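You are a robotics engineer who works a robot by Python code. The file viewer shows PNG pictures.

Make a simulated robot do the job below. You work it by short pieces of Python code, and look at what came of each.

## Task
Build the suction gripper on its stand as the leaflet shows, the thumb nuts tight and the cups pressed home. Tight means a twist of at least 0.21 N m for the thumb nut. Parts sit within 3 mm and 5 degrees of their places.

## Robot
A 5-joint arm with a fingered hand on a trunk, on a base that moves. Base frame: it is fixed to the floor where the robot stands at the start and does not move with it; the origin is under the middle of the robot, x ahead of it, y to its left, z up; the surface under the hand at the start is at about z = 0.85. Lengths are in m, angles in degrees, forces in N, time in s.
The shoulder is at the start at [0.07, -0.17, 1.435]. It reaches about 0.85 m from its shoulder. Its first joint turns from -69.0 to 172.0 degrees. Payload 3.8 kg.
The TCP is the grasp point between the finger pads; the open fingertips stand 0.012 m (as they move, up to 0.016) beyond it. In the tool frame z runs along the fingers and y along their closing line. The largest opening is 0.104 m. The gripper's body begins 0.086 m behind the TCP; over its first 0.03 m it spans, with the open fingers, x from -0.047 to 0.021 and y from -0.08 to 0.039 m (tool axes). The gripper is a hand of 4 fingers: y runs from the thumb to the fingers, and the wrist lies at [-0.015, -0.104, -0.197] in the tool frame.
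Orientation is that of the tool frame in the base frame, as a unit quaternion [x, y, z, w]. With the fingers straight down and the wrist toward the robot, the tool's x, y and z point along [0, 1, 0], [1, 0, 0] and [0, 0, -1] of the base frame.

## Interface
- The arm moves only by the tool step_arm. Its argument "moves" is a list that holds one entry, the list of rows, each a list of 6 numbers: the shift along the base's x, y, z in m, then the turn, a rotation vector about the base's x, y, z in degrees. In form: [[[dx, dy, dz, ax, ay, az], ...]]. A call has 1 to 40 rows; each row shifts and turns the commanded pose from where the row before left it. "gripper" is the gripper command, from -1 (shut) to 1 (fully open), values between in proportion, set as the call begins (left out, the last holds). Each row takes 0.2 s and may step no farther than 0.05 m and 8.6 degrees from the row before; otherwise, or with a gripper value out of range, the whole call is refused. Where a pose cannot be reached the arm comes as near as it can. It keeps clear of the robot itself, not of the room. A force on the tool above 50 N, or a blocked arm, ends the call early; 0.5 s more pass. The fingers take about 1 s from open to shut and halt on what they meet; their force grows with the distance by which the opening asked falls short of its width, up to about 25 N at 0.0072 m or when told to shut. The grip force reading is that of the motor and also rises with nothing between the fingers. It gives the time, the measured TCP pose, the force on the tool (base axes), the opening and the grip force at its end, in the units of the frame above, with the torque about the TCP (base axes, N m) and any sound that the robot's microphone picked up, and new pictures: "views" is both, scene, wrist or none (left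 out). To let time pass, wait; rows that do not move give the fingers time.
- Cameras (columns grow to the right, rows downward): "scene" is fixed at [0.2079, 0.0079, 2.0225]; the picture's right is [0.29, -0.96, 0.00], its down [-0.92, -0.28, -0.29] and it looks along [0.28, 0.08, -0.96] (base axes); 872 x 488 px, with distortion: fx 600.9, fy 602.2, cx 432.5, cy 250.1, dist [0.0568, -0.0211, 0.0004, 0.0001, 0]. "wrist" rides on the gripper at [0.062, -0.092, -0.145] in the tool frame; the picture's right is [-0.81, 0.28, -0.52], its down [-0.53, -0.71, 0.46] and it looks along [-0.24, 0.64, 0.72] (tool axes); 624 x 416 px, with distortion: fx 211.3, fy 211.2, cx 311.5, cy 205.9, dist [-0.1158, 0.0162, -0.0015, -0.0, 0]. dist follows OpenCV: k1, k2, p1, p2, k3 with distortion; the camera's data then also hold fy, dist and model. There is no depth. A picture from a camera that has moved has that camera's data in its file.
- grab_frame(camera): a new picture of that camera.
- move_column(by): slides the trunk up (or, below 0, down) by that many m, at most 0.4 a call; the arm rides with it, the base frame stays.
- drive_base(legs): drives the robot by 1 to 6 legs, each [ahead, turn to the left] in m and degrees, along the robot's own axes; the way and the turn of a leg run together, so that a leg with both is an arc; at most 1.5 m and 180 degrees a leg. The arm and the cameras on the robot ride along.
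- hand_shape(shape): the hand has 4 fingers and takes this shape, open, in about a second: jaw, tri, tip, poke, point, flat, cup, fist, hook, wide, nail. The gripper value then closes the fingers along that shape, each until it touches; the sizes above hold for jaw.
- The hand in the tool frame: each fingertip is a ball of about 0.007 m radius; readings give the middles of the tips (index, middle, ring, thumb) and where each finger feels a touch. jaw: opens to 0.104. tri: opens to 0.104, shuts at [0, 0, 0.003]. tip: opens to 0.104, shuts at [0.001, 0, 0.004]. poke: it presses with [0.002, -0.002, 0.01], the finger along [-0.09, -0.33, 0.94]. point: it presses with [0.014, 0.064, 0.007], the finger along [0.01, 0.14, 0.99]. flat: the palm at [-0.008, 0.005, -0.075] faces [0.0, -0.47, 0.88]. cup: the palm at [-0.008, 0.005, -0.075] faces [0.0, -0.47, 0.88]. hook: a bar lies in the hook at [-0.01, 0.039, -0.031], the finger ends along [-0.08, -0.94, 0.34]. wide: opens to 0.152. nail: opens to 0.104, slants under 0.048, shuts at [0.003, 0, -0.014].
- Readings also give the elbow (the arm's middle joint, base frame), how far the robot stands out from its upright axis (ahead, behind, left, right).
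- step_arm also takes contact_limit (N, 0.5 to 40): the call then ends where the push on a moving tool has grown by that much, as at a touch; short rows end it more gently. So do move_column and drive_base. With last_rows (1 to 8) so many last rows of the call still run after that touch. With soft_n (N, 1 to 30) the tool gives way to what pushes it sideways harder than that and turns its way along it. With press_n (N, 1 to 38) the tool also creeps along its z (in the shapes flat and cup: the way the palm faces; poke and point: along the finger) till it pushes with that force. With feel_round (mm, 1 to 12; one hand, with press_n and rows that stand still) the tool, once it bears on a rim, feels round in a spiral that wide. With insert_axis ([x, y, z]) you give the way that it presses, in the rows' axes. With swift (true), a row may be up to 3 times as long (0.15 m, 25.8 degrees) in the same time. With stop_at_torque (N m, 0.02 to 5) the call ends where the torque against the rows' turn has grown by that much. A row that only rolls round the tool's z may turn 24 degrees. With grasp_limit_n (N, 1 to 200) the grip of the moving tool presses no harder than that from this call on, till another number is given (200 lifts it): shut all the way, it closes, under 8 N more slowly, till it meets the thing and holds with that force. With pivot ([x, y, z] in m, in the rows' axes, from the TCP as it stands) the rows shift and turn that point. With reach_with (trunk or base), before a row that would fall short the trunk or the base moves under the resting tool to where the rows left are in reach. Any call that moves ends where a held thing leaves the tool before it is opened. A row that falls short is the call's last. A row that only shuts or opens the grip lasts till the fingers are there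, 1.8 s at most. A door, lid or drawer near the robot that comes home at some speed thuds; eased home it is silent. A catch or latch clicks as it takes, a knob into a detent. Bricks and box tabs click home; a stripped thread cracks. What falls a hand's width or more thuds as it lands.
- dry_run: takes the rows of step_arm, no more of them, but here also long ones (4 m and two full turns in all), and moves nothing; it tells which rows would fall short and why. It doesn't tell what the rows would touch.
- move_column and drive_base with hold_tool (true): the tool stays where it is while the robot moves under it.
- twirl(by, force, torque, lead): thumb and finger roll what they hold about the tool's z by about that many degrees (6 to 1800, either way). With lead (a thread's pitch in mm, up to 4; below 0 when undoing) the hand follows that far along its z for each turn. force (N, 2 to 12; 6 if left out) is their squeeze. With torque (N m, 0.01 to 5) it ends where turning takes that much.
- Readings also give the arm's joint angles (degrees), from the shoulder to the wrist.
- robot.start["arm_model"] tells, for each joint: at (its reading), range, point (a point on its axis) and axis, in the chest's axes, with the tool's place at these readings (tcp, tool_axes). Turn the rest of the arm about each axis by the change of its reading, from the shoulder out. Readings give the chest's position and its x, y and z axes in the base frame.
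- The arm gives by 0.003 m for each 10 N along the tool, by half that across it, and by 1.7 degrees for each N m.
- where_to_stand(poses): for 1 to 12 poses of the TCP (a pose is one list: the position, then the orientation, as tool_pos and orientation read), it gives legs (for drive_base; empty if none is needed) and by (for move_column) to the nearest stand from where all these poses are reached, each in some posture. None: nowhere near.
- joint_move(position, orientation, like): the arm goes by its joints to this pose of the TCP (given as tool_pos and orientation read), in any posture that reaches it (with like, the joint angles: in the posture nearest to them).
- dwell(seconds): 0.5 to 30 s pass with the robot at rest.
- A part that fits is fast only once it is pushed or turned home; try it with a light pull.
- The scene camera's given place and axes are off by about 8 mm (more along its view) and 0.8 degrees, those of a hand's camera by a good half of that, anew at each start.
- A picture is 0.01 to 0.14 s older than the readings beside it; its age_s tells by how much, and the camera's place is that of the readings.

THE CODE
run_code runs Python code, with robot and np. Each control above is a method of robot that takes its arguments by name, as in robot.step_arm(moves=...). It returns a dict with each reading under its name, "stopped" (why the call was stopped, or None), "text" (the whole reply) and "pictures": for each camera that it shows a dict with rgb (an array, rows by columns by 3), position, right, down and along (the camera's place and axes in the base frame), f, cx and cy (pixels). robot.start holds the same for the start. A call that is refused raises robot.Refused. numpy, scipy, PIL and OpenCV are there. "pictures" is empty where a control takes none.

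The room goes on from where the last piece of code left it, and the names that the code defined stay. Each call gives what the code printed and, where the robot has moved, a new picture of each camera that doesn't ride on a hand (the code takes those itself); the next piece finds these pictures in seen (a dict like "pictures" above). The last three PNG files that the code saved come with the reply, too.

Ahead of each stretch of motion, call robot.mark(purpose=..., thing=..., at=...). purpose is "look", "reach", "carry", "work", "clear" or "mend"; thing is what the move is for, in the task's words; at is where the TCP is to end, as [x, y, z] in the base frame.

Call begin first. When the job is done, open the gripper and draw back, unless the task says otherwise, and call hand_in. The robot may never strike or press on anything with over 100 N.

Request:
begin()

```text
The code runs in /workdir/runs/start0.
t: 0.0
tool_pos: [0.5812, -0.41, 1.1537]
orientation: [0.707, 0.707, 0.0, 0.0]
ft_force: [-0.6, -0.3, 0.1]
ft_torque: [0.0, 0.0, 0.06]
gripper_width: 0.1038
finger_force: 0.0
shape: jaw
fingertips: [[0.0054, 0.0576, 0.003], [-0.0105, 0.0593, 0.0042], [-0.0281, 0.0595, 0.0006], [0.0003, -0.0587, 0.0024]]
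joint angles: [-53.0, 137.1, 0.0, 88.9, 0.0, 1.1, 137.1]
elbow: [0.2871, -0.3993, 1.5631]
trunk travel left (down, up): [-0.887, 0.053]
robot x, y, heading: [-0.0012, -0.0008, -0.1]
stands out: [0.658, 0.272, 0.309, 0.486]
chest position: [-0.0007, -0.0014, 1.435]
chest axes: [[1.0, 0.0, -0.0001], [0.0, 1.0, 0.0002], [0.0001, -0.0002, 1.0]]
at 0 s; pictures: scene
```

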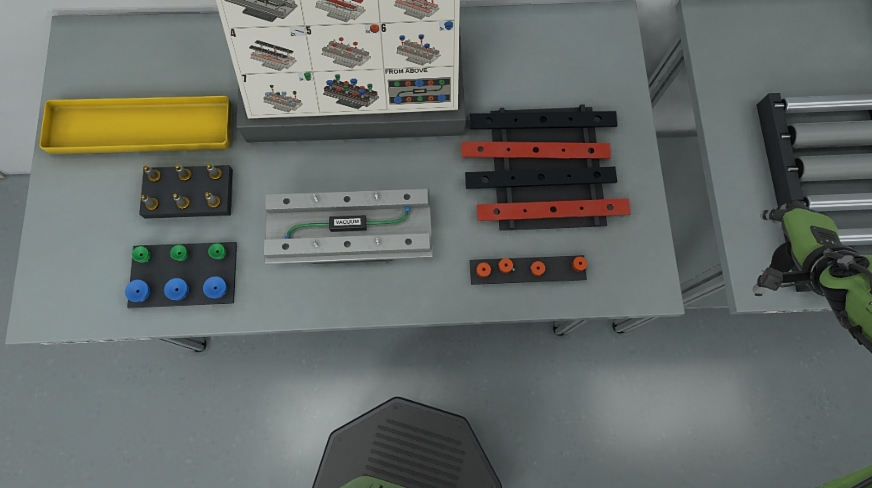

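```python
from PIL import Image
import cv2, json
print({k:v for k,v in robot.start.items() if k not in('pictures','text')})
p=robot.start['pictures']
for k,v in p.items(): print(k,{a:b for a,b in v.items() if a!='rgb'})
s=robot.grab_frame(camera='scene'); print(s.keys()); 
w=robot.grab_frame(camera='wrist')
print(w['text'])
S=s['pictures']['scene']; W=w['pictures']['wrist']
print({a:b for a,b in W.items() if a!='rgb'})
Image.fromarray(S['rgb']).crop((200,0,480,140)).resize((1400,700),Image.LANCZOS).save('a.png')
Image.fromarray(S['rgb']).crop((100,90,660,330)).resize((1680,720),Image.LANCZOS).save('b.png')
Image.fromarray(W['rgb']).resize((1248,832),Image.LANCZOS).save('c.png')
```

```text
{'stopped': None, 't': 0.0, 'tool_pos': [0.5812, -0.41, 1.1537], 'orientation': [0.707, 0.707, 0.0, 0.0], 'ft_force': [-0.6, -0.3, 0.1], 'ft_torque': [0.0, 0.0, 0.06], 'gripper_width': 0.1038, 'finger_force': 0.0, 'shape': 'jaw', 'fingertips': [[0.0054, 0.0576, 0.003], [-0.0105, 0.0593, 0.0042], [-0.0281, 0.0595, 0.0006], [0.0003, -0.0587, 0.0024]], 'joint angles': [-53.0, 137.1, 0.0, 88.9, 0.0, 1.1, 137.1], 'elbow': [0.2871, -0.3993, 1.5631], 'trunk travel left (down, up)': [-0.887, 0.053], 'robot x, y, heading': [-0.0012, -0.0008, -0.1], 'stands out': [0.658, 0.272, 0.309, 0.486], 'chest position': [-0.0007, -0.0014, 1.435], 'chest axes': [[1.0, 0.0, -0.0001], [0.0, 1.0, 0.0002], [0.0001, -0.0002, 1.0]], 'arm_model': {'at': [-53.0, 137.07, 0.0, 88.91, 0.0, 1.09, 137.07], 'range': [[-66.0, 170.0], [-23.0, 147.0], [0.0, 0.0], [2.0, 144.0], [0.0, 0.0], [-115.0, 115.0], [-172.0, 172.0]], 'point': [[0.0699, -0.1001, 0.0001], [0.0699, -0.1692, 0.0001], [0.1295, -0.2386, 0.045], [0.2863, -0.4005, 0.1261], [0.3588, -0.4218, 0.068], [0.477, -0.4244, -0.0843], [0.5101, -0.4244, -0.1282]], 'axis':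 [[0.0, -1.0, 0.0002], [-0.6019, 0.0002, 0.7986], [0.0, 0.0, 0.0], [0.5439, 0.7323, 0.4098], [0.0, 0.0, 0.0], [0.5439, 0.7323, 0.4098], [0.6019, -0.0002, -0.7986]], 'slides': [False, False, False, False, False, False, False], 'tcp': [0.5814, -0.4094, -0.2816], 'tool_axes': [[0.0, 1.0, -0.0002], [1.0, 0.0, 0.0001], [0.0001, -0.0002, -1.0]]}}
scene {'position': array([0.2079, 0.0079, 2.0225]), 'right': array([ 0.2917, -0.9565,  0.    ]), 'down': array([-0.9151, -0.279 , -0.2911]), 'along': array([ 0.2784,  0.0849, -0.9567]), 'f': 600.9, 'cx': 432.5, 'cy': 250.1, 'fy': 602.2, 'dist': array([ 0.0568, -0.0211,  0.0004,  0.0001,  0.    ]), 'model': 'radial', 'age_s': 0.053}
wrist {'position': array([ 0.489, -0.349,  1.296]), 'right': array([ 0.276 , -0.8102,  0.5171]), 'down': array([-0.713 , -0.5334, -0.4551]), 'along': array([ 0.6445, -0.2431, -0.7249]), 'f': 211.3, 'cx': 311.5, 'cy': 205.9, 'fy': 211.2, 'dist': array([-0.1158,  0.0162, -0.0015, -0.    ,  0.    ]), 'model': 'radial', 'age_s': 0.041}
dict_keys(['stopped', 'text', 'taken', 'pictures'])
taken
{'position': array([ 0.489, -0.349,  1.296]), 'right': array([ 0.276 , -0.8102,  0.5171]), 'down': array([-0.713 , -0.5334, -0.4551]), 'along': array([ 0.6445, -0.2431, -0.7249]), 'f': 211.3, 'cx': 311.5, 'cy': 205.9, 'fy': 211.2, 'dist': array([-0.1158,  0.0162, -0.0015, -0.    ,  0.    ]), 'model': 'radial', 'age_s': 0.041}
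at 0 s; pictures: a.png, b.png, c.png
```

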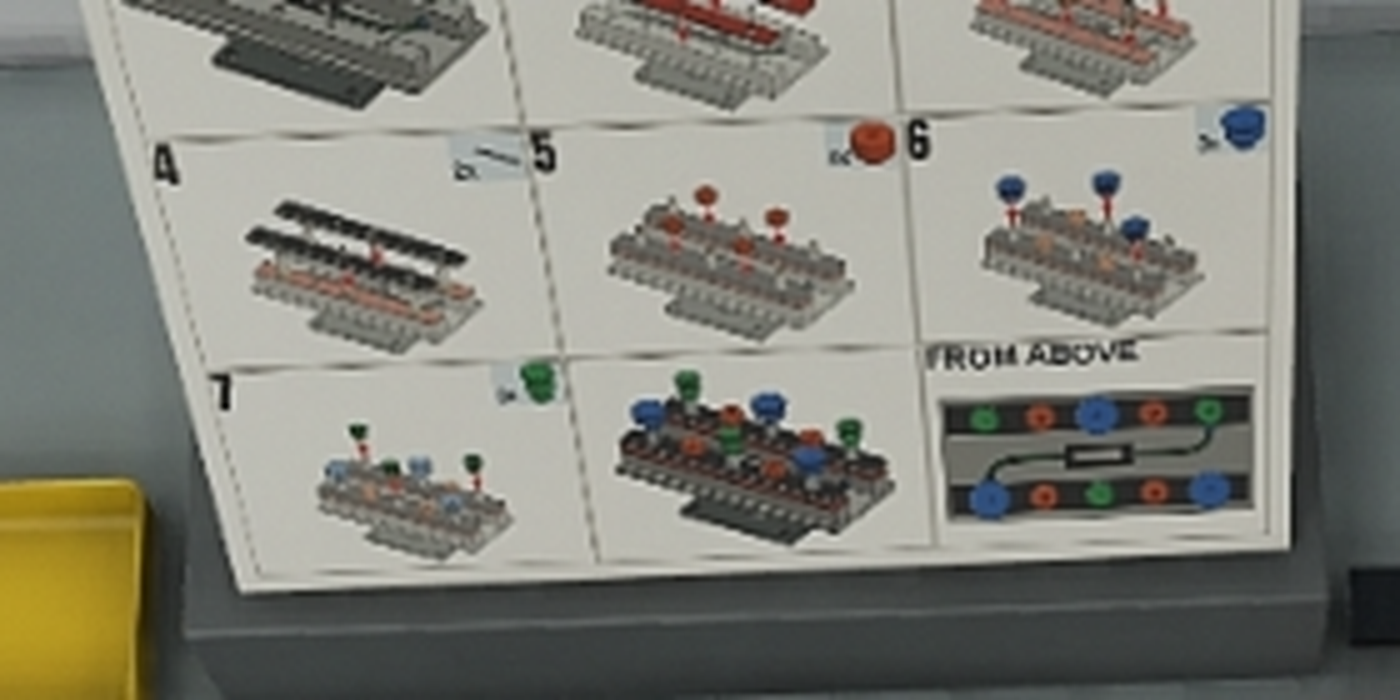

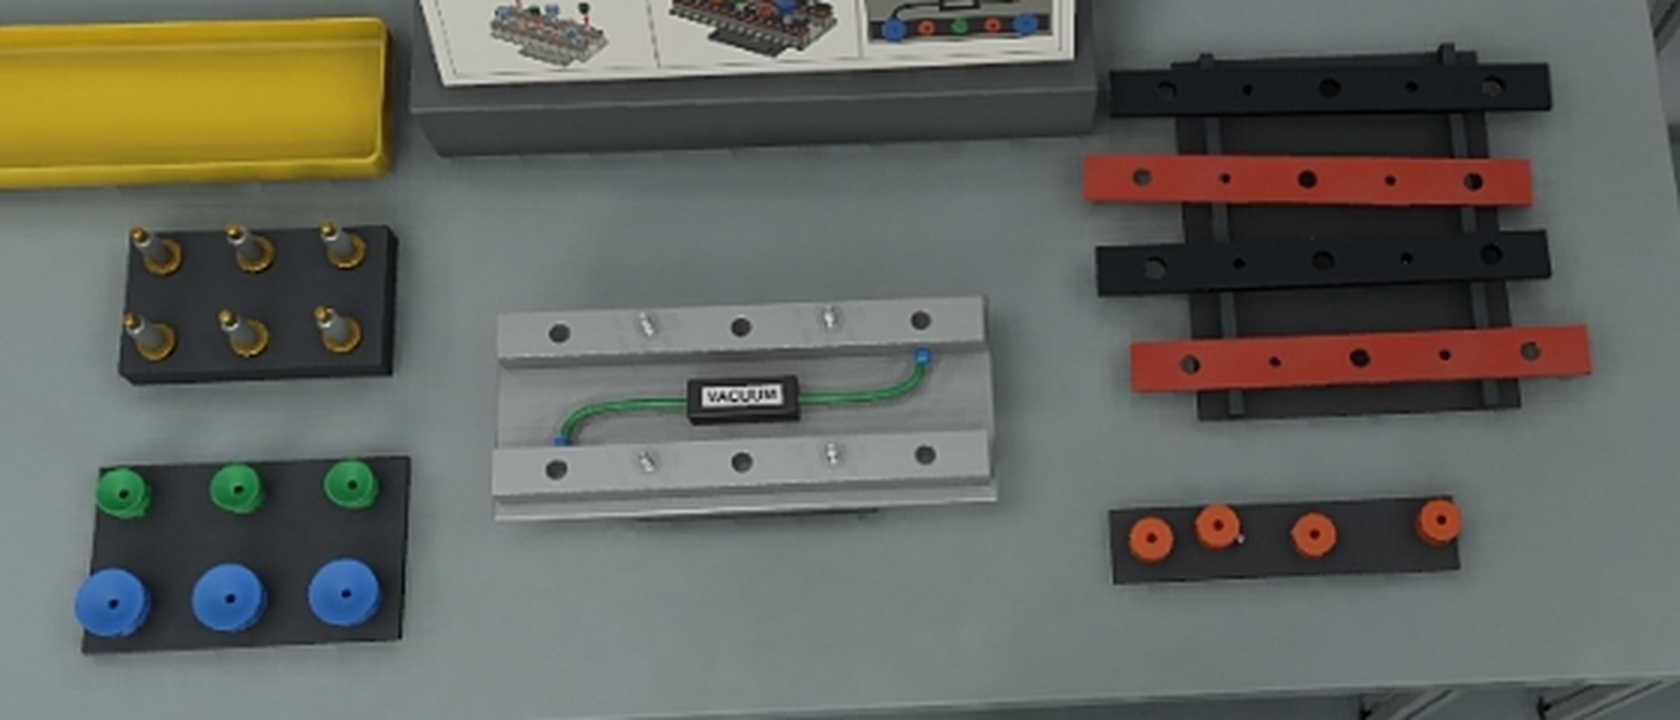

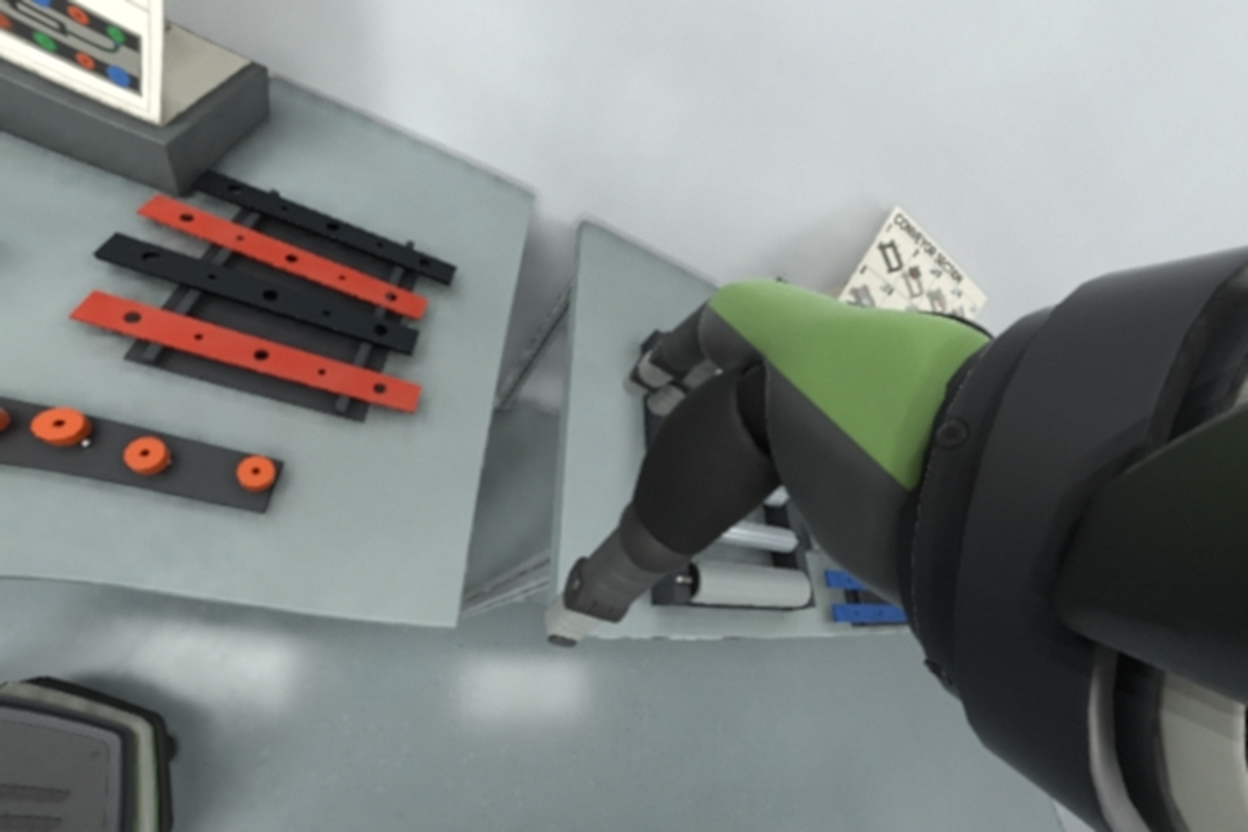

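```python
from scipy.spatial.transform import Rotation as Rot
from scipy.optimize import least_squares
np.set_printoptions(precision=4,suppress=True,linewidth=160)
def camR(c): 
    M=np.array([c['right'],c['down'],c['along']],float)
    u,s_,vt=np.linalg.svd(M); return u@vt
def K(c): return np.array([[c['f'],0,c['cx']],[0,c['fy'],c['cy']],[0,0,1.]])
def proj(c,P):
    P=np.asarray(P,float); sh=P.shape[:-1]
    X=(P.reshape(-1,3)-c['position'])@camR(c).T
    x=X[:,0]/X[:,2]; y=X[:,1]/X[:,2]; k1,k2,p1,p2,k3=c['dist']
    r2=x*x+y*y; g=1+k1*r2+k2*r2*r2+k3*r2**3
    xd=x*g+2*p1*x*y+p2*(r2+2*x*x); yd=y*g+p1*(r2+2*y*y)+2*p2*x*y
    return np.stack([c['f']*xd+c['cx'],c['fy']*yd+c['cy']],-1).reshape(sh+(2,))
def ray(c,uv):
    uv=np.asarray(uv,float).reshape(-1,1,2)
    n=cv2.undistortPointsIter(uv,K(c),np.array(c['dist'],float),None,None,(3,100,1e-10)).reshape(-1,2)
    d=np.c_[n,np.ones(len(n))]@camR(c)
    return d/np.linalg.norm(d,axis=1,keepdims=True)
def hit(c,uv,z):
    d=ray(c,uv); t=(z-c['position'][2])/d[:,2]
    return np.squeeze(c['position']+d*t[:,None])
def avg(cam,n=8):
    fr=[robot.grab_frame(camera=cam)['pictures'][cam] for i in range(n)]
    c=dict(fr[-1]); c['rgb']=np.mean([f['rgb'].astype(float) for f in fr],0)
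    return c
def u8(a): return np.clip(a,0,255).astype(np.uint8)
def crop(c,box,sc,fn=None,grid=0,gamma=1):
    a=c['rgb'].astype(np.float32)
    if gamma!=1: a=255*(a/255)**gamma
    x0,y0,x1,y1=box
    M=np.array([[sc,0,-x0*sc],[0,sc,-y0*sc]],float)
    o=u8(cv2.warpAffine(a,M,(int((x1-x0)*sc),int((y1-y0)*sc)),flags=cv2.INTER_CUBIC))
    if grid:
        for x in range(int(np.ceil(x0/grid)*grid),int(x1),grid):
            cv2.line(o,(int((x-x0)*sc),0),(int((x-x0)*sc),8),(255,255,0),1); cv2.putText(o,str(x),(int((x-x0)*sc)+2,20),0,0.4,(255,255,0),1)
        for y in range(int(np.ceil(y0/grid)*grid),int(y1),grid):
            cv2.line(o,(0,int((y-y0)*sc)),(8,int((y-y0)*sc)),(255,255,0),1); cv2.putText(o,str(y),(10,int((y-y0)*sc)+4),0,0.4,(255,255,0),1)
    if fn: Image.fromarray(o).save(fn)
    return o
S0=avg('scene',16); W0=avg('wrist',16)
for nm,uv in dict(tl=(7,344),tr=(684,314),bl=(50,14),br=(637,3),stand=(347,221),nut1=(484,269),nut4=(580,263),stem=(152,175),cup=(137,290),bar=(553,209),barfar=(543,119),leaf=(350,115)).items():
    print(nm,hit(S0,uv,0.85))
crop(S0,(255,175,445,275),8,'a.png',10)
crop(S0,(450,95,645,295),6,'b.png',10)
crop(S0,(115,150,250,315),7,'c.png',10)
```

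```text
tl [0.1344 0.8331 0.85  ]
tr [ 0.568  -0.3969  0.85  ]
bl [0.829  1.0991 0.85  ]
br [ 1.2517 -0.1643  0.85  ]
stand [0.5576 0.2994 0.85  ]
nut1 [0.5414 0.0009 0.85  ]
nut4 [ 0.61   -0.1809  0.85  ]
stem [0.5348 0.7219 0.85  ]
cup [0.3003 0.6464 0.85  ]
bar [ 0.7073 -0.1015  0.85  ]
barfar [ 0.9036 -0.0311  0.85  ]
leaf [0.7906 0.3737 0.85  ]
at 0 s; pictures: a.png, b.png, c.png
```

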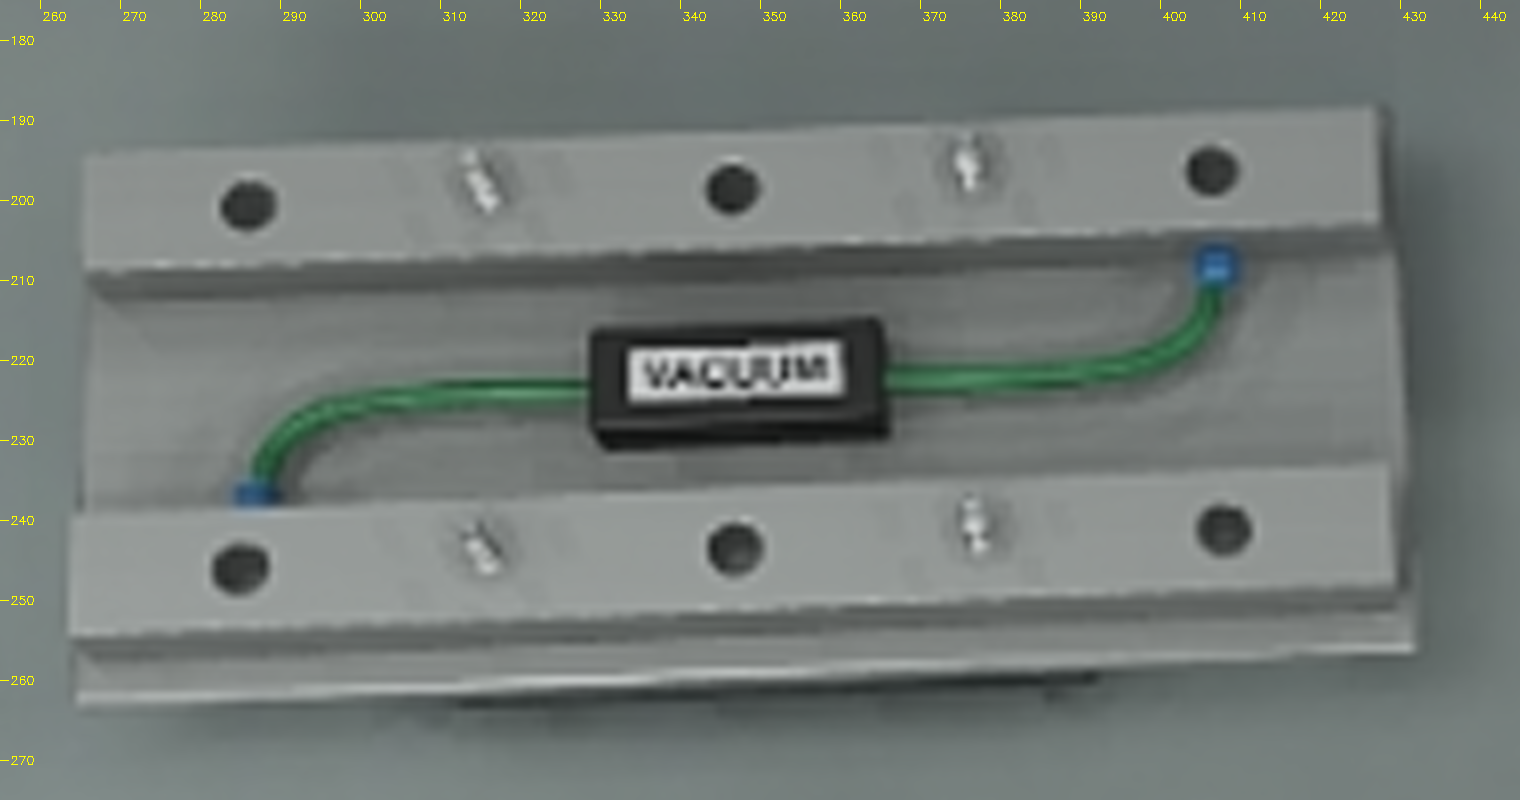

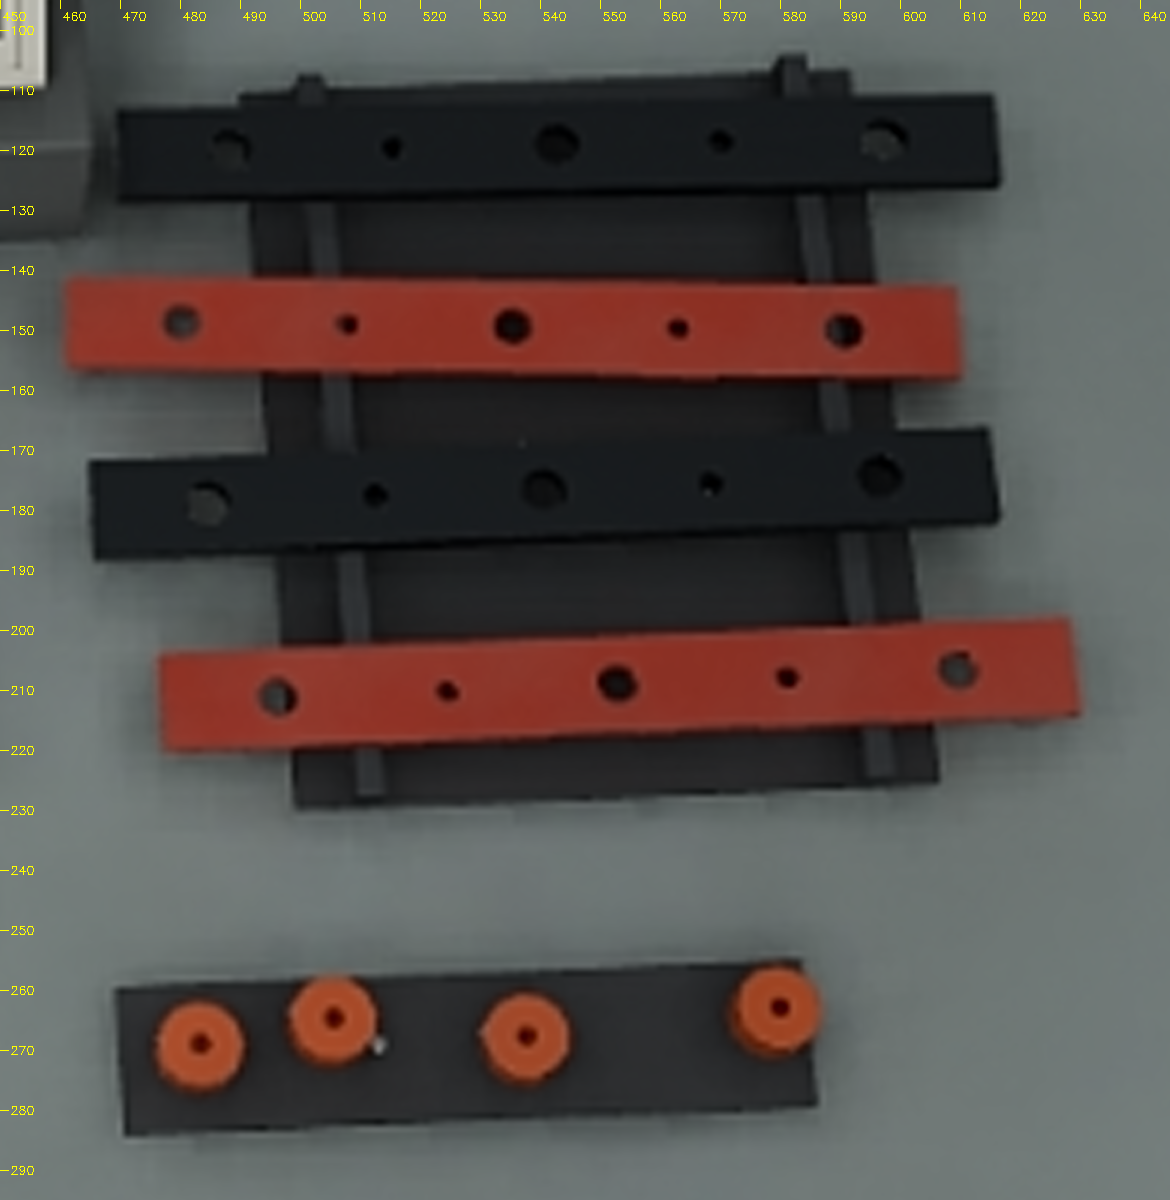

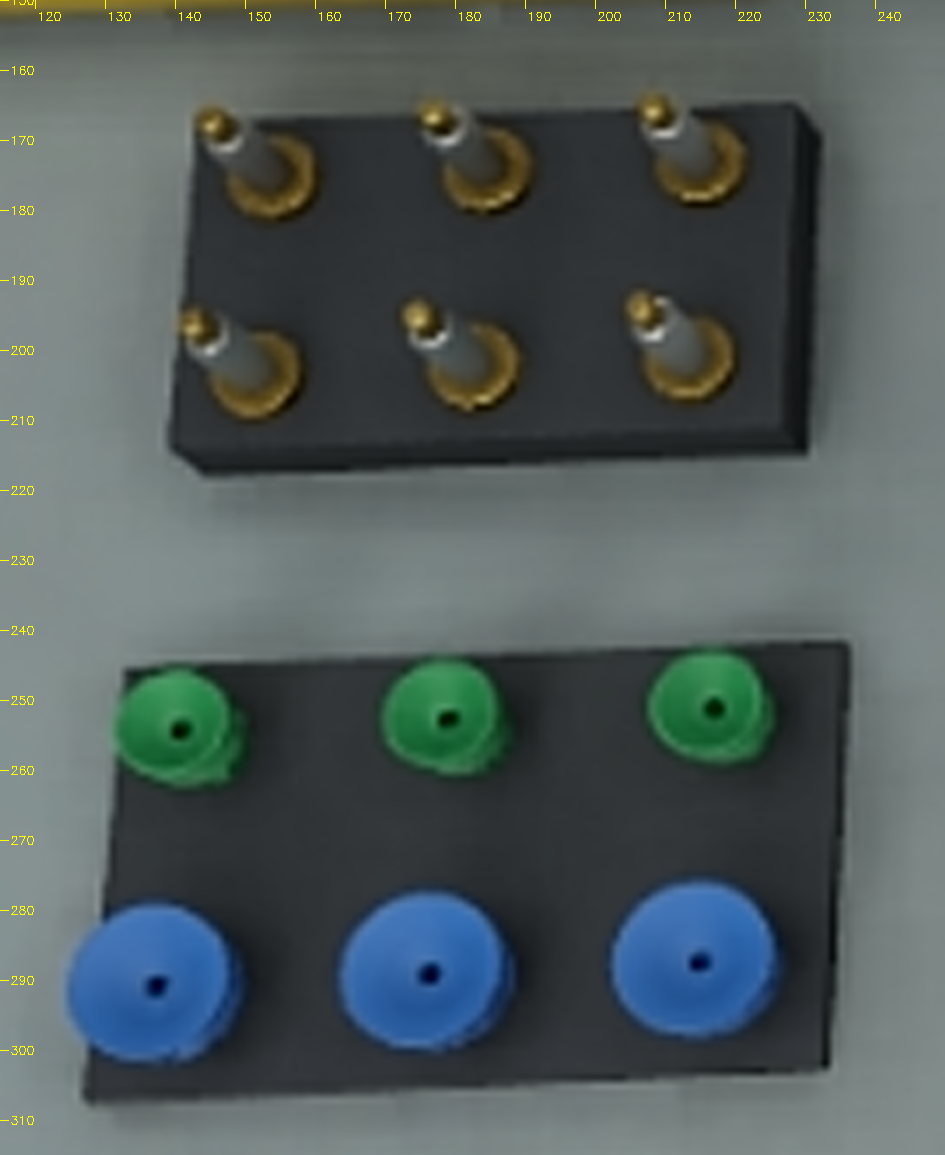

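```python
crop(W0,(0,180,160,270),9,'a.png',10)
crop(W0,(20,70,250,220),6,'b.png',10)
AM=robot.start['arm_model']
Q0=np.array(AM['at']); JP=np.array(AM['point']); JA=np.array(AM['axis']); RNG=np.array(AM['range'])
act=[0,1,3,5,6]
for i in act: JA[i]/=np.linalg.norm(JA[i])
TCP0=np.array(AM['tcp']); TR0=np.array(AM['tool_axes']).T
def rotm(a,t):
    Kx=np.array([[0,-a[2],a[1]],[a[2],0,-a[0]],[-a[1],a[0],0]])
    return np.eye(3)+np.sin(t)*Kx+(1-np.cos(t))*Kx@Kx
def fk(q7,full=False):
    R=np.eye(3); t=np.zeros(3); pts=[]
    for i in act:
        pts.append(R@JP[i]+t)
        Ri=rotm(JA[i],np.radians(q7[i]-Q0[i]))
        t=t+R@(JP[i]-Ri@JP[i]); R=R@Ri
    if full: return R@TCP0+t,R@TR0,pts
    return R@TCP0+t,R@TR0
print(fk(np.zeros(7),True))
for i in act: 
    pass
print(np.linalg.norm(JP[3]-JP[1]),np.linalg.norm(JP[5]-JP[3]),np.linalg.norm(JP[6]-JP[5]))
print(TR0.T@(JP[5]-TCP0),TR0.T@(JP[6]-TCP0),TR0.T@JA[6])
print([ (JP[i]-JP[1])@JA[3] for i in (3,5,6)],(TCP0-JP[1])@JA[3])
r=robot.dry_run(moves=[[[0,0.1,0,0,0,0],[0,0.1,0,0,0,0],[0,0.1,0,0,0,0],[0,0.1,0,0,0,0],[0,0,-0.1,0,0,0],[0,0,-0.1,0,0,0]]]); print(r)
```

```text
(array([ 0.0346, -0.1543, -0.8433]), array([[ 0.0001,  0.7987, -0.6017],
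       [ 1.    , -0.0002, -0.0001],
       [-0.0002, -0.6017, -0.7987]]), [array([ 0.0699, -0.1001,  0.0001]), array([ 0.0699, -0.1692,  0.0001]), array([ 0.0996, -0.1692, -0.3395]), array([ 0.07  , -0.1693, -0.6229]), array([ 0.07  , -0.1693, -0.6779])])
0.34088803147074553 0.2849664190742481 0.05498017824634622
[-0.015  -0.1044 -0.1973] [-0.015  -0.0713 -0.1534] [-0.      0.6018  0.7986]
[np.float64(-4.622938654012778e-05), np.float64(-4.838935787747141e-05), np.float64(-3.5519528658952684e-05)] -0.013134095711706229
{'stopped': None, 'text': 'would fall short: row 1, 2, 3, 4, 5, 6 (row 1: joint 2 at its end (1 is at the shoulder); short by 0.023 m and 0.0 degrees; no clear posture reaches the last pose from here; with reach_with the robot looks for a place from which the rows are in reach)\nfingertips at the last pose, as now bent (base frame): [[0.64, -0.004, 0.95], [0.641, -0.021, 0.949], [0.641, -0.038, 0.953], [0.523, -0.01, 0.951]]', 'would fall short': 'row 1, 2, 3, 4, 5, 6 (row 1: joint 2 at its end (1 is at the shoulder); short by 0.023 m and 0.0 degrees; no clear posture reaches the last pose from here; with reach_with the robot looks for a place from which the rows are in reach)', 'fingertips at the last pose, as now bent (base frame)': [[0.64, -0.004, 0.95], [0.641, -0.021, 0.949], [0.641, -0.038, 0.953], [0.523, -0.01, 0.951]], 'pictures': {}}
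at 0 s; pictures: scene, a.png, b.png
```

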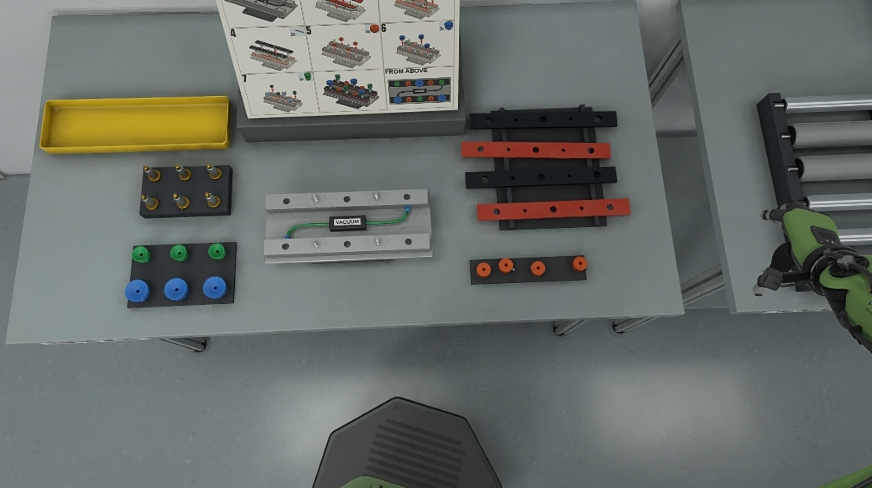

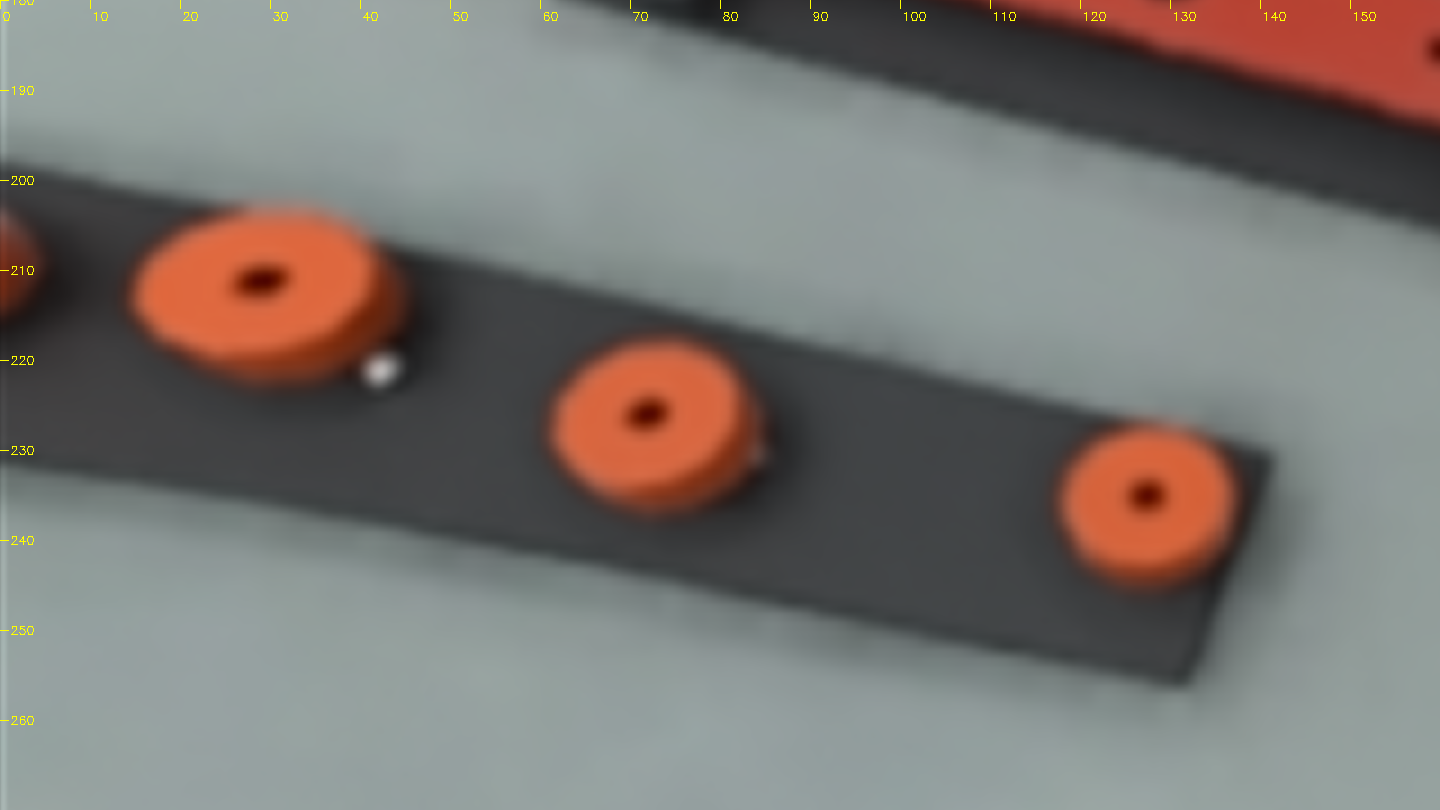

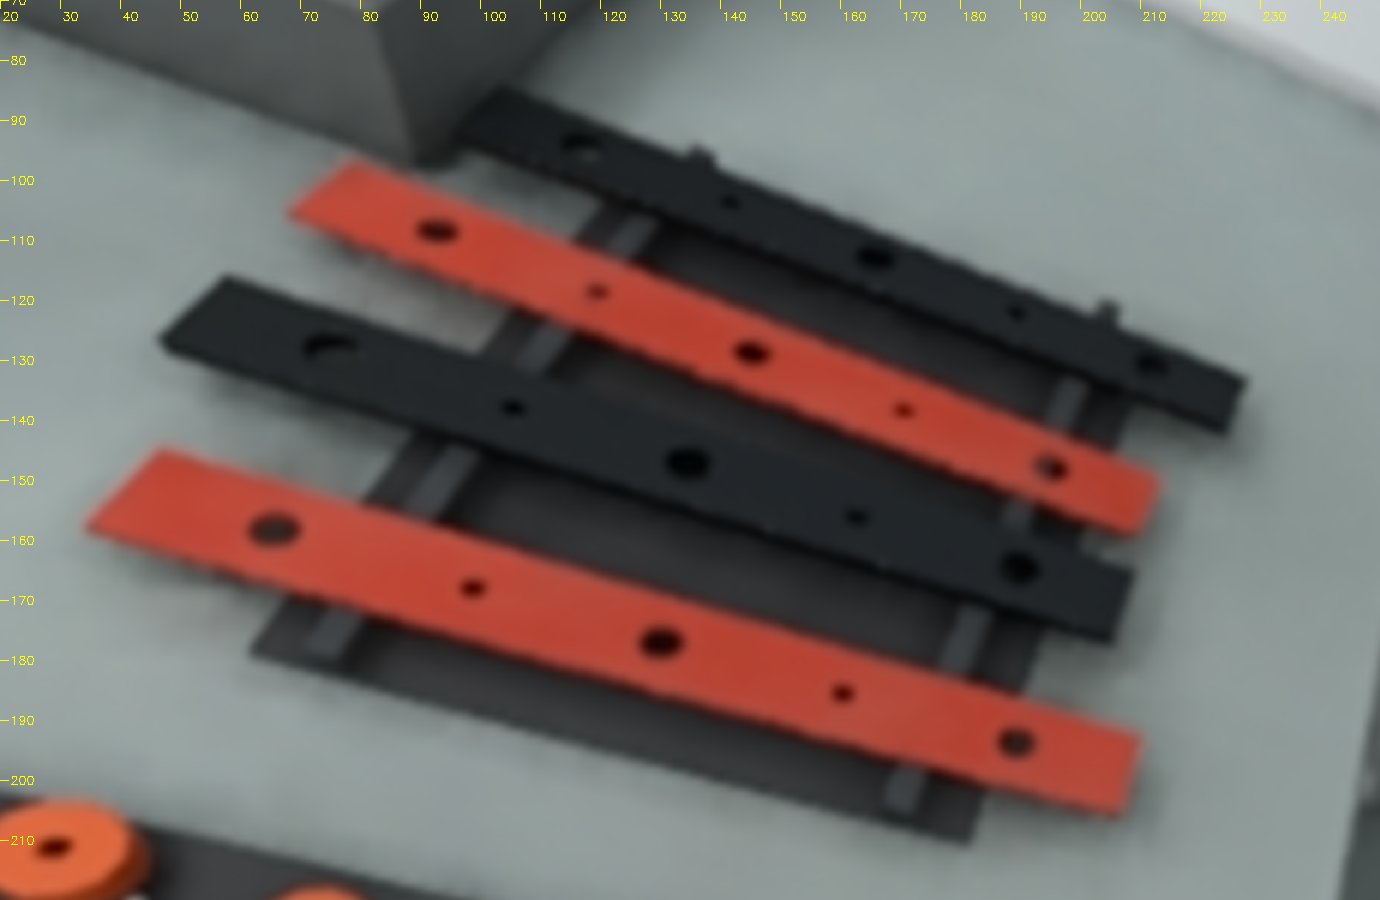

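```python
try:
    import matplotlib; matplotlib.use('Agg'); import matplotlib.pyplot as plt; print('mpl ok')
except Exception as e: print(e)
# zero-config model
p0,R00,pts0=fk(np.zeros(7),True)
SH=np.array([0.0699,-0.1692,0]); 
def Rdown(psi):
    c,s=np.cos(np.radians(psi)),np.sin(np.radians(psi))
    return np.array([[-s,c,0],[c,s,0],[0,0,-1.]]).T
Rx=lambda t: rotm([1,0,0],np.radians(t)); Ry=lambda t: rotm([0,1,0],np.radians(t)); Rz=lambda t: rotm([0,0,1],np.radians(t))
for i in act:
    q=np.zeros(7); q[i]=10; print(i,Rot.from_matrix(fk(q)[1]@R00.T).as_rotvec(degrees=True))
```

```text
No module named 'matplotlib'
0 [ -0.    -10.      0.002]
1 [-10.       0.0004  -0.0009]
3 [ -0.0008 -10.       0.0023]
5 [ -0.0008 -10.       0.0023]
6 [  0.0009  -0.0019 -10.    ]
at 0 s; pictures: none, as the robot has not moved
```

```python
UA=np.array([0.0297,0,-0.3396]); FA=np.array([-0.0296,0,-0.2834]); WT=np.array([0.015,0.1044,0.1973]); AT=np.array([0,0.6018,0.7986])
R00=np.array([[0,0.7986,-0.6018],[1,0,0],[0,-0.6018,-0.7986]])
LIM=np.array([[-66,170],[-23,147],[2,144],[-115,115],[-172,172]],float)
def fk5(q):
    A=Ry(-q[0])@Rx(-q[1]); E=SH+A@UA; B=A@Ry(-q[2]); Wp=E+B@FA; R=B@Ry(-q[3])@Rz(-q[4])@R00
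    return Wp+R@WT,R,E,Wp
print(fk5(Q0[act]))
L1=np.linalg.norm(UA); L2=np.linalg.norm(FA)
a1=np.arctan2(UA[0],-UA[2]); a2=np.arctan2(FA[0],-FA[2])
def iks(xy,R,zs=np.linspace(-0.8,0.4,481)):
    """all (z_rel, q) that give tool xy (chest axes) and orientation R"""
    a=R@AT; off=R@WT
    def ev(z,sg,br):
        D=np.c_[np.full_like(z,xy[0]-off[0]-SH[0]),np.full_like(z,xy[1]-off[1]-SH[1]),z-off[2]]
        n=np.cross(D,a); n=sg*n/np.linalg.norm(n,axis=1,keepdims=True)
        q2=br*np.arccos(np.clip(n[:,1],-1,1)); q1=np.arctan2(br*n[:,0],-br*n[:,2])
        ex=np.c_[np.cos(q1),0*q1,np.sin(q1)]; ez=np.cross(ex,n)
        dx=(D*ex).sum(1); dz=(D*ez).sum(1); d=np.hypot(dx,dz)
        cg=(d*d-L1*L1-L2*L2)/(2*L1*L2); ok=np.abs(cg)<1
        g=np.arccos(np.clip(cg,-1,1)); q4=g+a1-a2
        th=a1+np.arctan2(L2*np.sin(g),L1+L2*np.cos(g))
        res=(np.arctan2(dx,-dz)-th+np.pi)%(2*np.pi)-np.pi
        q46=np.arctan2(ex@a,-(ez@a))
        return res,ok,q1,q2,q4,q46
    out=[]
    for sg in(1,-1):
        for br in(1,-1):
            res,ok,*_=ev(zs,sg,br)
            for i in np.where(ok[:-1]&ok[1:]&(res[:-1]*res[1:]<0)&(np.abs(res[:-1]-res[1:])<0.5))[0]:
                z=np.array([zs[i]+(zs[i+1]-zs[i])*res[i]/(res[i]-res[i+1])])
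                _,_,q1,q2,q4,q46=ev(z,sg,br)
                q=np.degrees([q1[0],q2[0],q4[0],(q46[0]-q4[0]+np.pi)%(2*np.pi)-np.pi,0])
                B=Ry(-q[0])@Rx(-q[1])@Ry(-q[2]-q[3]); M=B.T@R@R00.T
                q[4]=-np.degrees(np.arctan2(M[1,0],M[0,0]))
                if np.all(q>=LIM[:,0]) and np.all(q<=LIM[:,1]): out.append((z[0],q))
    return out
print(iks([0.5814,-0.4094],Rdown(0)))
xs=np.arange(0.2,0.91,0.05); ys=np.arange(0.5,-0.91,-0.1)
for psi in(-30,0,20,45,70,90,110,135):
    print('psi',psi); print('x\\y  '+' '.join('%11.1f'%y for y in ys))
    for x in xs[::-2]:
        print('%.2f '%x+' '.join('%11s'%(','.join('%d'%(z*100) for z,q in iks([x,y],Rdown(psi)))) for y in ys))
```

```text
0.80                                                                                                                                                                                    
0.70                                                                                                                                                                                    
0.60                                                                                                                                                                                    
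0.50                                                                                                         -22      -26,14       -22,6                                                
0.40                                                                                             -25         -35         -39         -37         -28                                    
0.30                                                                                                         -43         -46         -45         -39                                    
0.20                                                                                                                                 -49         -44         -27                        
psi 70
x\y          0.5         0.4         0.3         0.2         0.1         0.0        -0.1        -0.2        -0.3        -0.4        -0.5        -0.6        -0.7        -0.8        -0.9
0.90                                                                                                                                                                                    
0.80                                                                                                                                                                                    
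0.70                                                                                                                                                                                    
0.60                                                                                                                                                                                    
0.50                                                                                                                   -17,0                                                            
0.40                                                                                          -21,-4      -34,13      -36,18         -33     -14,-12                                    
0.30                                                                                           -34,8      -42,21         -44                                                            
0.20                                                                                              12          24                                                                        
psi 90
x\y          0.5         0.4         0.3         0.2         0.1         0.0        -0.1        -0.2        -0.3        -0.4        -0.5        -0.6        -0.7        -0.8        -0.9
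0.90                                                                                                                                                                                    
0.80                                                                                                                                                                                    
0.70                                                                                                                                                                                    
0.60                                                                                                                                                                                    
0.50                                                                                                                                                                                    
0.40                                                                                                       -32,7         -35         -31                                                
0.30                                                                                           -33,3      -42,16                                                                        
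0.20                                                                                               8          19                                                                        
psi 110
x\y          0.5         0.4         0.3         0.2         0.1         0.0        -0.1        -0.2        -0.3        -0.4        -0.5        -0.6        -0.7        -0.8        -0.9
0.90                                                                                                                                                                                    
0.80                                                                                                                                                                                    
0.70                                                                                                                                                                                    
0.60                                                                                                                                                                                    
0.50                                                                                                                                                                                    
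0.40                                                                                                       -31,4                                                                        
0.30                                                                                          -32,-1          13                                                                        
0.20                                                                                               4                                                                                    
psi 135
x\y          0.5         0.4         0.3         0.2         0.1         0.0        -0.1        -0.2        -0.3        -0.4        -0.5        -0.6        -0.7        -0.8        -0.9
0.90                                                                                                                                                                                    
0.80                                                                                                                                                                                    
0.70                                                                                                                                                                                    
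0.60                                                                                                                                                                                    
0.50                                                                                                                                                                                    
0.40                                                                                                                                                                                    
0.30                                                                                                                                                                                    
0.20
at 0 s; pictures: none, as the robot has not moved
```

```python
print(fk5(Q0[act])[:2]); print(iks([0.5814,-0.4094],Rdown(0)))
def reachmap(psis,fn,Rf=Rdown):
    xs=np.arange(0.8,0.09,-0.05); ys=np.arange(0.25,-0.81,-0.05); tiles=[]
    for psi in psis:
        im=np.full((len(xs)*26+40,len(ys)*30+40,3),255,np.uint8)
        cv2.putText(im,'psi %d'%psi,(5,14),0,0.5,(0,0,0),1)
        for j,y in enumerate(ys): cv2.putText(im,'%d'%round(y*100),(42+j*30,34),0,0.35,(0,0,200),1)
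        for i,x in enumerate(xs):
            cv2.putText(im,'%d'%round(x*100),(5,56+i*26),0,0.4,(0,0,200),1)
            for j,y in enumerate(ys):
                s=sorted(iks([x,y],Rf(psi)),key=lambda t:t[0])
                if s:
                    z,q=s[0]; m=np.min(np.r_[q-LIM[:,0],LIM[:,1]-q])
                    col=(170,255,170) if m>10 else (255,230,150)
                    if z>-0.05: col=(220,220,220)
                    cv2.rectangle(im,(40+j*30,40+i*26),(69+j*30,65+i*26),col,-1)
                    cv2.putText(im,'%d'%round(-z*100),(44+j*30,51+i*26),0,0.38,(0,0,0),1)
                    cv2.putText(im,'%d'%round(q[1]),(44+j*30,63+i*26),0,0.33,(200,0,0),1)
        tiles.append(im)
    Image.fromarray(np.vstack([np.hstack(tiles[i:i+2]) for i in range(0,len(tiles),2)])).save(fn)
reachmap([-60,-40,-20,0],'a.png'); reachmap([20,40,60,90],'b.png')
```

```text
(array([ 0.5814, -0.4093, -0.2818]), array([[-0.,  1., -0.],
       [ 1., -0.,  0.],
       [ 0., -0., -1.]]))
[(np.float64(-0.28179060060149985), array([-52.9995, 137.0631,  88.8996,   1.1004, 137.0631]))]
at 0 s; pictures: a.png, b.png
```

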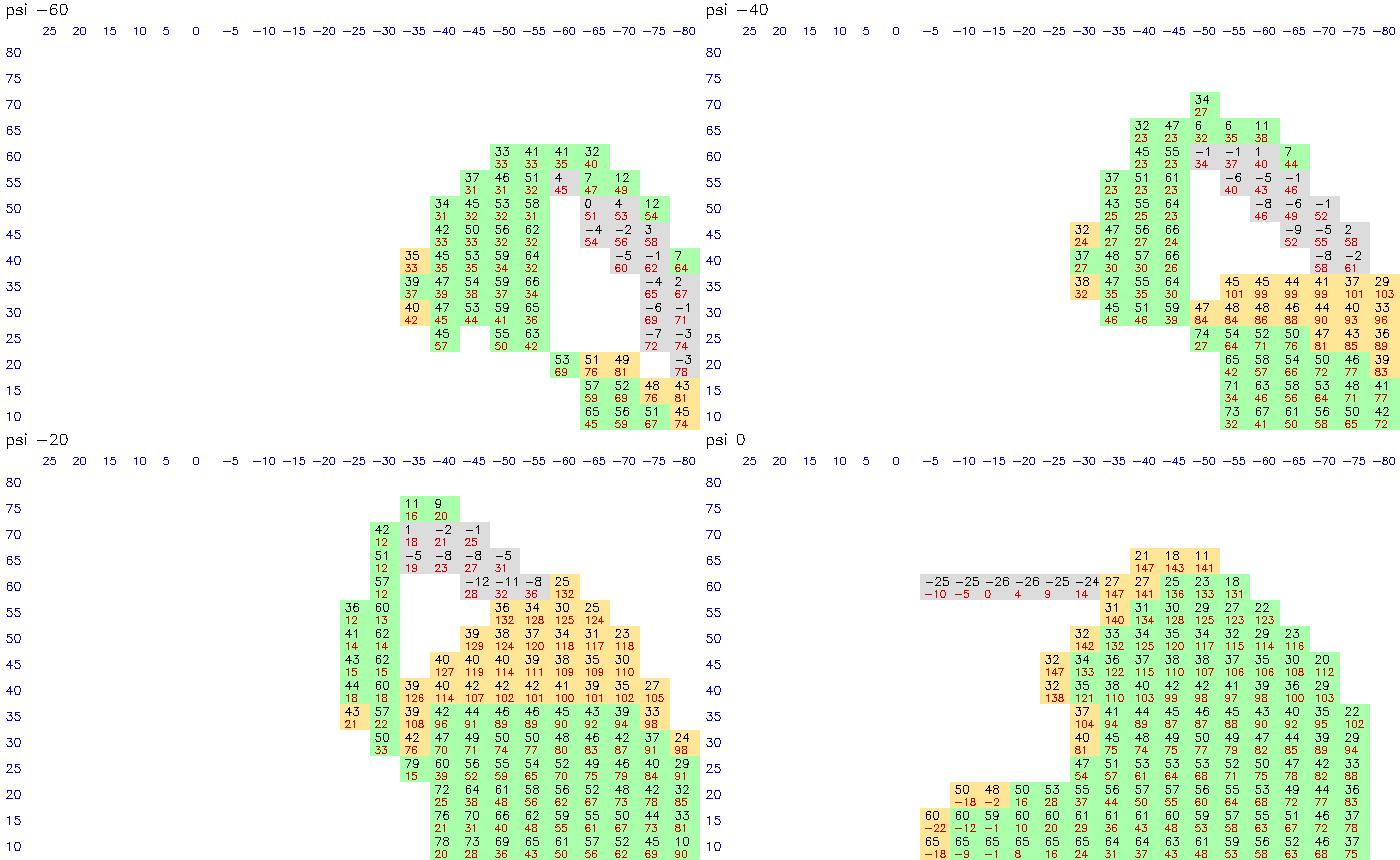

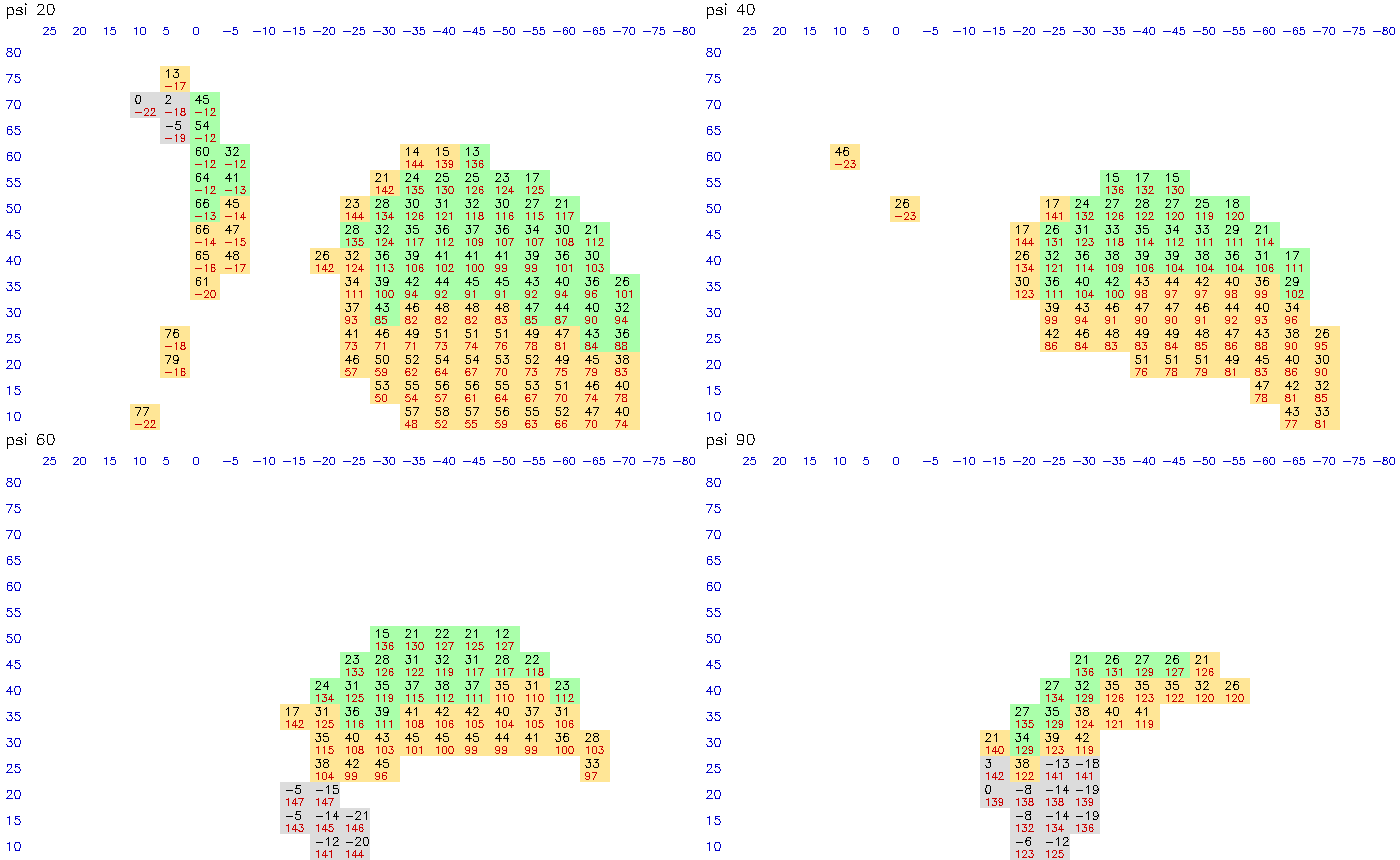

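```python
for mv in ([[0,0,-0.05,0,0,0]]*8, [[-0.05,0,0,0,0,0]]*6, [[0,-0.05,0,0,0,0]]*6,[[0,0,0.02,0,0,0]]*6,[[0,0,0,0,0,8]]*6):
    print(mv[0],robot.dry_run(moves=[mv])['text'].split('\n')[0])
TH=19.4
def toT(p): return Rz(-TH)@np.asarray(p,float)
def toB(p): return Rz(TH)@np.asarray(p,float)
def quat(R): return Rot.from_matrix(R).as_quat().tolist()
for nm,pT in dict(red1=[0.62,-0.325,0.88],far=[0.83,-0.33,0.88],stand=[0.56,0.09,0.92],stand2=[0.64,0.09,0.92]).items():
    print(nm,robot.where_to_stand(poses=[toB(pT).tolist()+quat(Rdown(TH))])['text'])
print(robot.where_to_stand(poses=[toB(p).tolist()+quat(Rdown(TH)) for p in([0.62,-0.325,0.88],[0.56,0.09,0.92])])['text'])
for z in(0.0,0.1,0.2,0.3,0.4): print(z,hit(S0,[(397,397),(329,433),(465,417),(313,487),(501,487)],z)[:,:2].round(3).tolist())
crop(S0,(0,290,872,488),2,'a.png',50,gamma=0.7)
crop(W0,(0,280,200,416),6,'b.png',20,gamma=0.7)
```

```text
[0, 0, -0.05, 0, 0, 0] would fall short: row 1, 2, 3, 4, 5, 6, 7, 8 (row 1: the arm can't take that pose from this posture; short by 0.047 m and 0.0 degrees; the last pose is in reach with the trunk moved by -0.4 m; with reach_with the robot looks for a place from which the rows are in reach)
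[-0.05, 0, 0, 0, 0, 0] would fall short: row 1, 2, 3, 4, 5, 6 (row 1: the arm can't take that pose from this posture; short by 0.046 m and 0.0 degrees; no clear posture reaches the last pose from here; it does with the base -0.3 m ahead and 0.0 to the left; with reach_with the robot looks for a place from which the rows are in reach)
[0, -0.05, 0, 0, 0, 0] would fall short: row 1, 2, 3, 4, 5, 6 (row 1: the arm can't take that pose from this posture; short by 0.011 m and 0.0 degrees; no clear posture reaches the last pose from here; with reach_with the robot looks for a place from which the rows are in reach)
[0, 0, 0.02, 0, 0, 0] would fall short: row 1, 2, 3, 4, 5, 6 (row 1: the arm can't take that pose from this posture; short by 0.017 m and 0.0 degrees; no clear posture reaches the last pose from here; with reach_with the robot looks for a place from which the rows are in reach)
[0, 0, 0, 0, 0, 8] would fall short: row 1, 2, 3, 4, 5, 6 (row 1: the arm can't take that pose from this posture; short by 0.001 m and 7.0 degrees; no clear posture reaches the last pose from here; with reach_with the robot looks for a place from which the rows are in reach)
red1 legs: [[0.0, -45.0], [0.2121, 0.0], [0.0, 75.0]]
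by: 0.0
far legs: [[0.0, -18.4], [0.2372, 0.0], [0.0, 33.4]]
by: -0.3
stand legs: [[0.0, 76.0], [0.3092, 0.0], [0.0, -61.0]]
by: -0.1
stand2 legs: [[0.0, 76.0], [0.3092, 0.0], [0.0, -61.0]]
by: 0.0
legs: None
by: None
0.0 [[0.284, 0.152], [0.116, 0.326], [0.289, -0.077], [-0.048, 0.319], [0.122, -0.241]]
0.1 [[0.281, 0.145], [0.12, 0.31], [0.285, -0.073], [-0.035, 0.304], [0.126, -0.229]]
0.2 [[0.277, 0.138], [0.125, 0.295], [0.281, -0.069], [-0.022, 0.288], [0.131, -0.217]]
0.3 [[0.273, 0.131], [0.13, 0.279], [0.277, -0.064], [-0.01, 0.273], [0.135, -0.204]]
0.4 [[0.269, 0.124], [0.134, 0.263], [0.273, -0.06], [0.003, 0.257], [0.139, -0.192]]
at 0 s; pictures: scene, a.png, b.png
```

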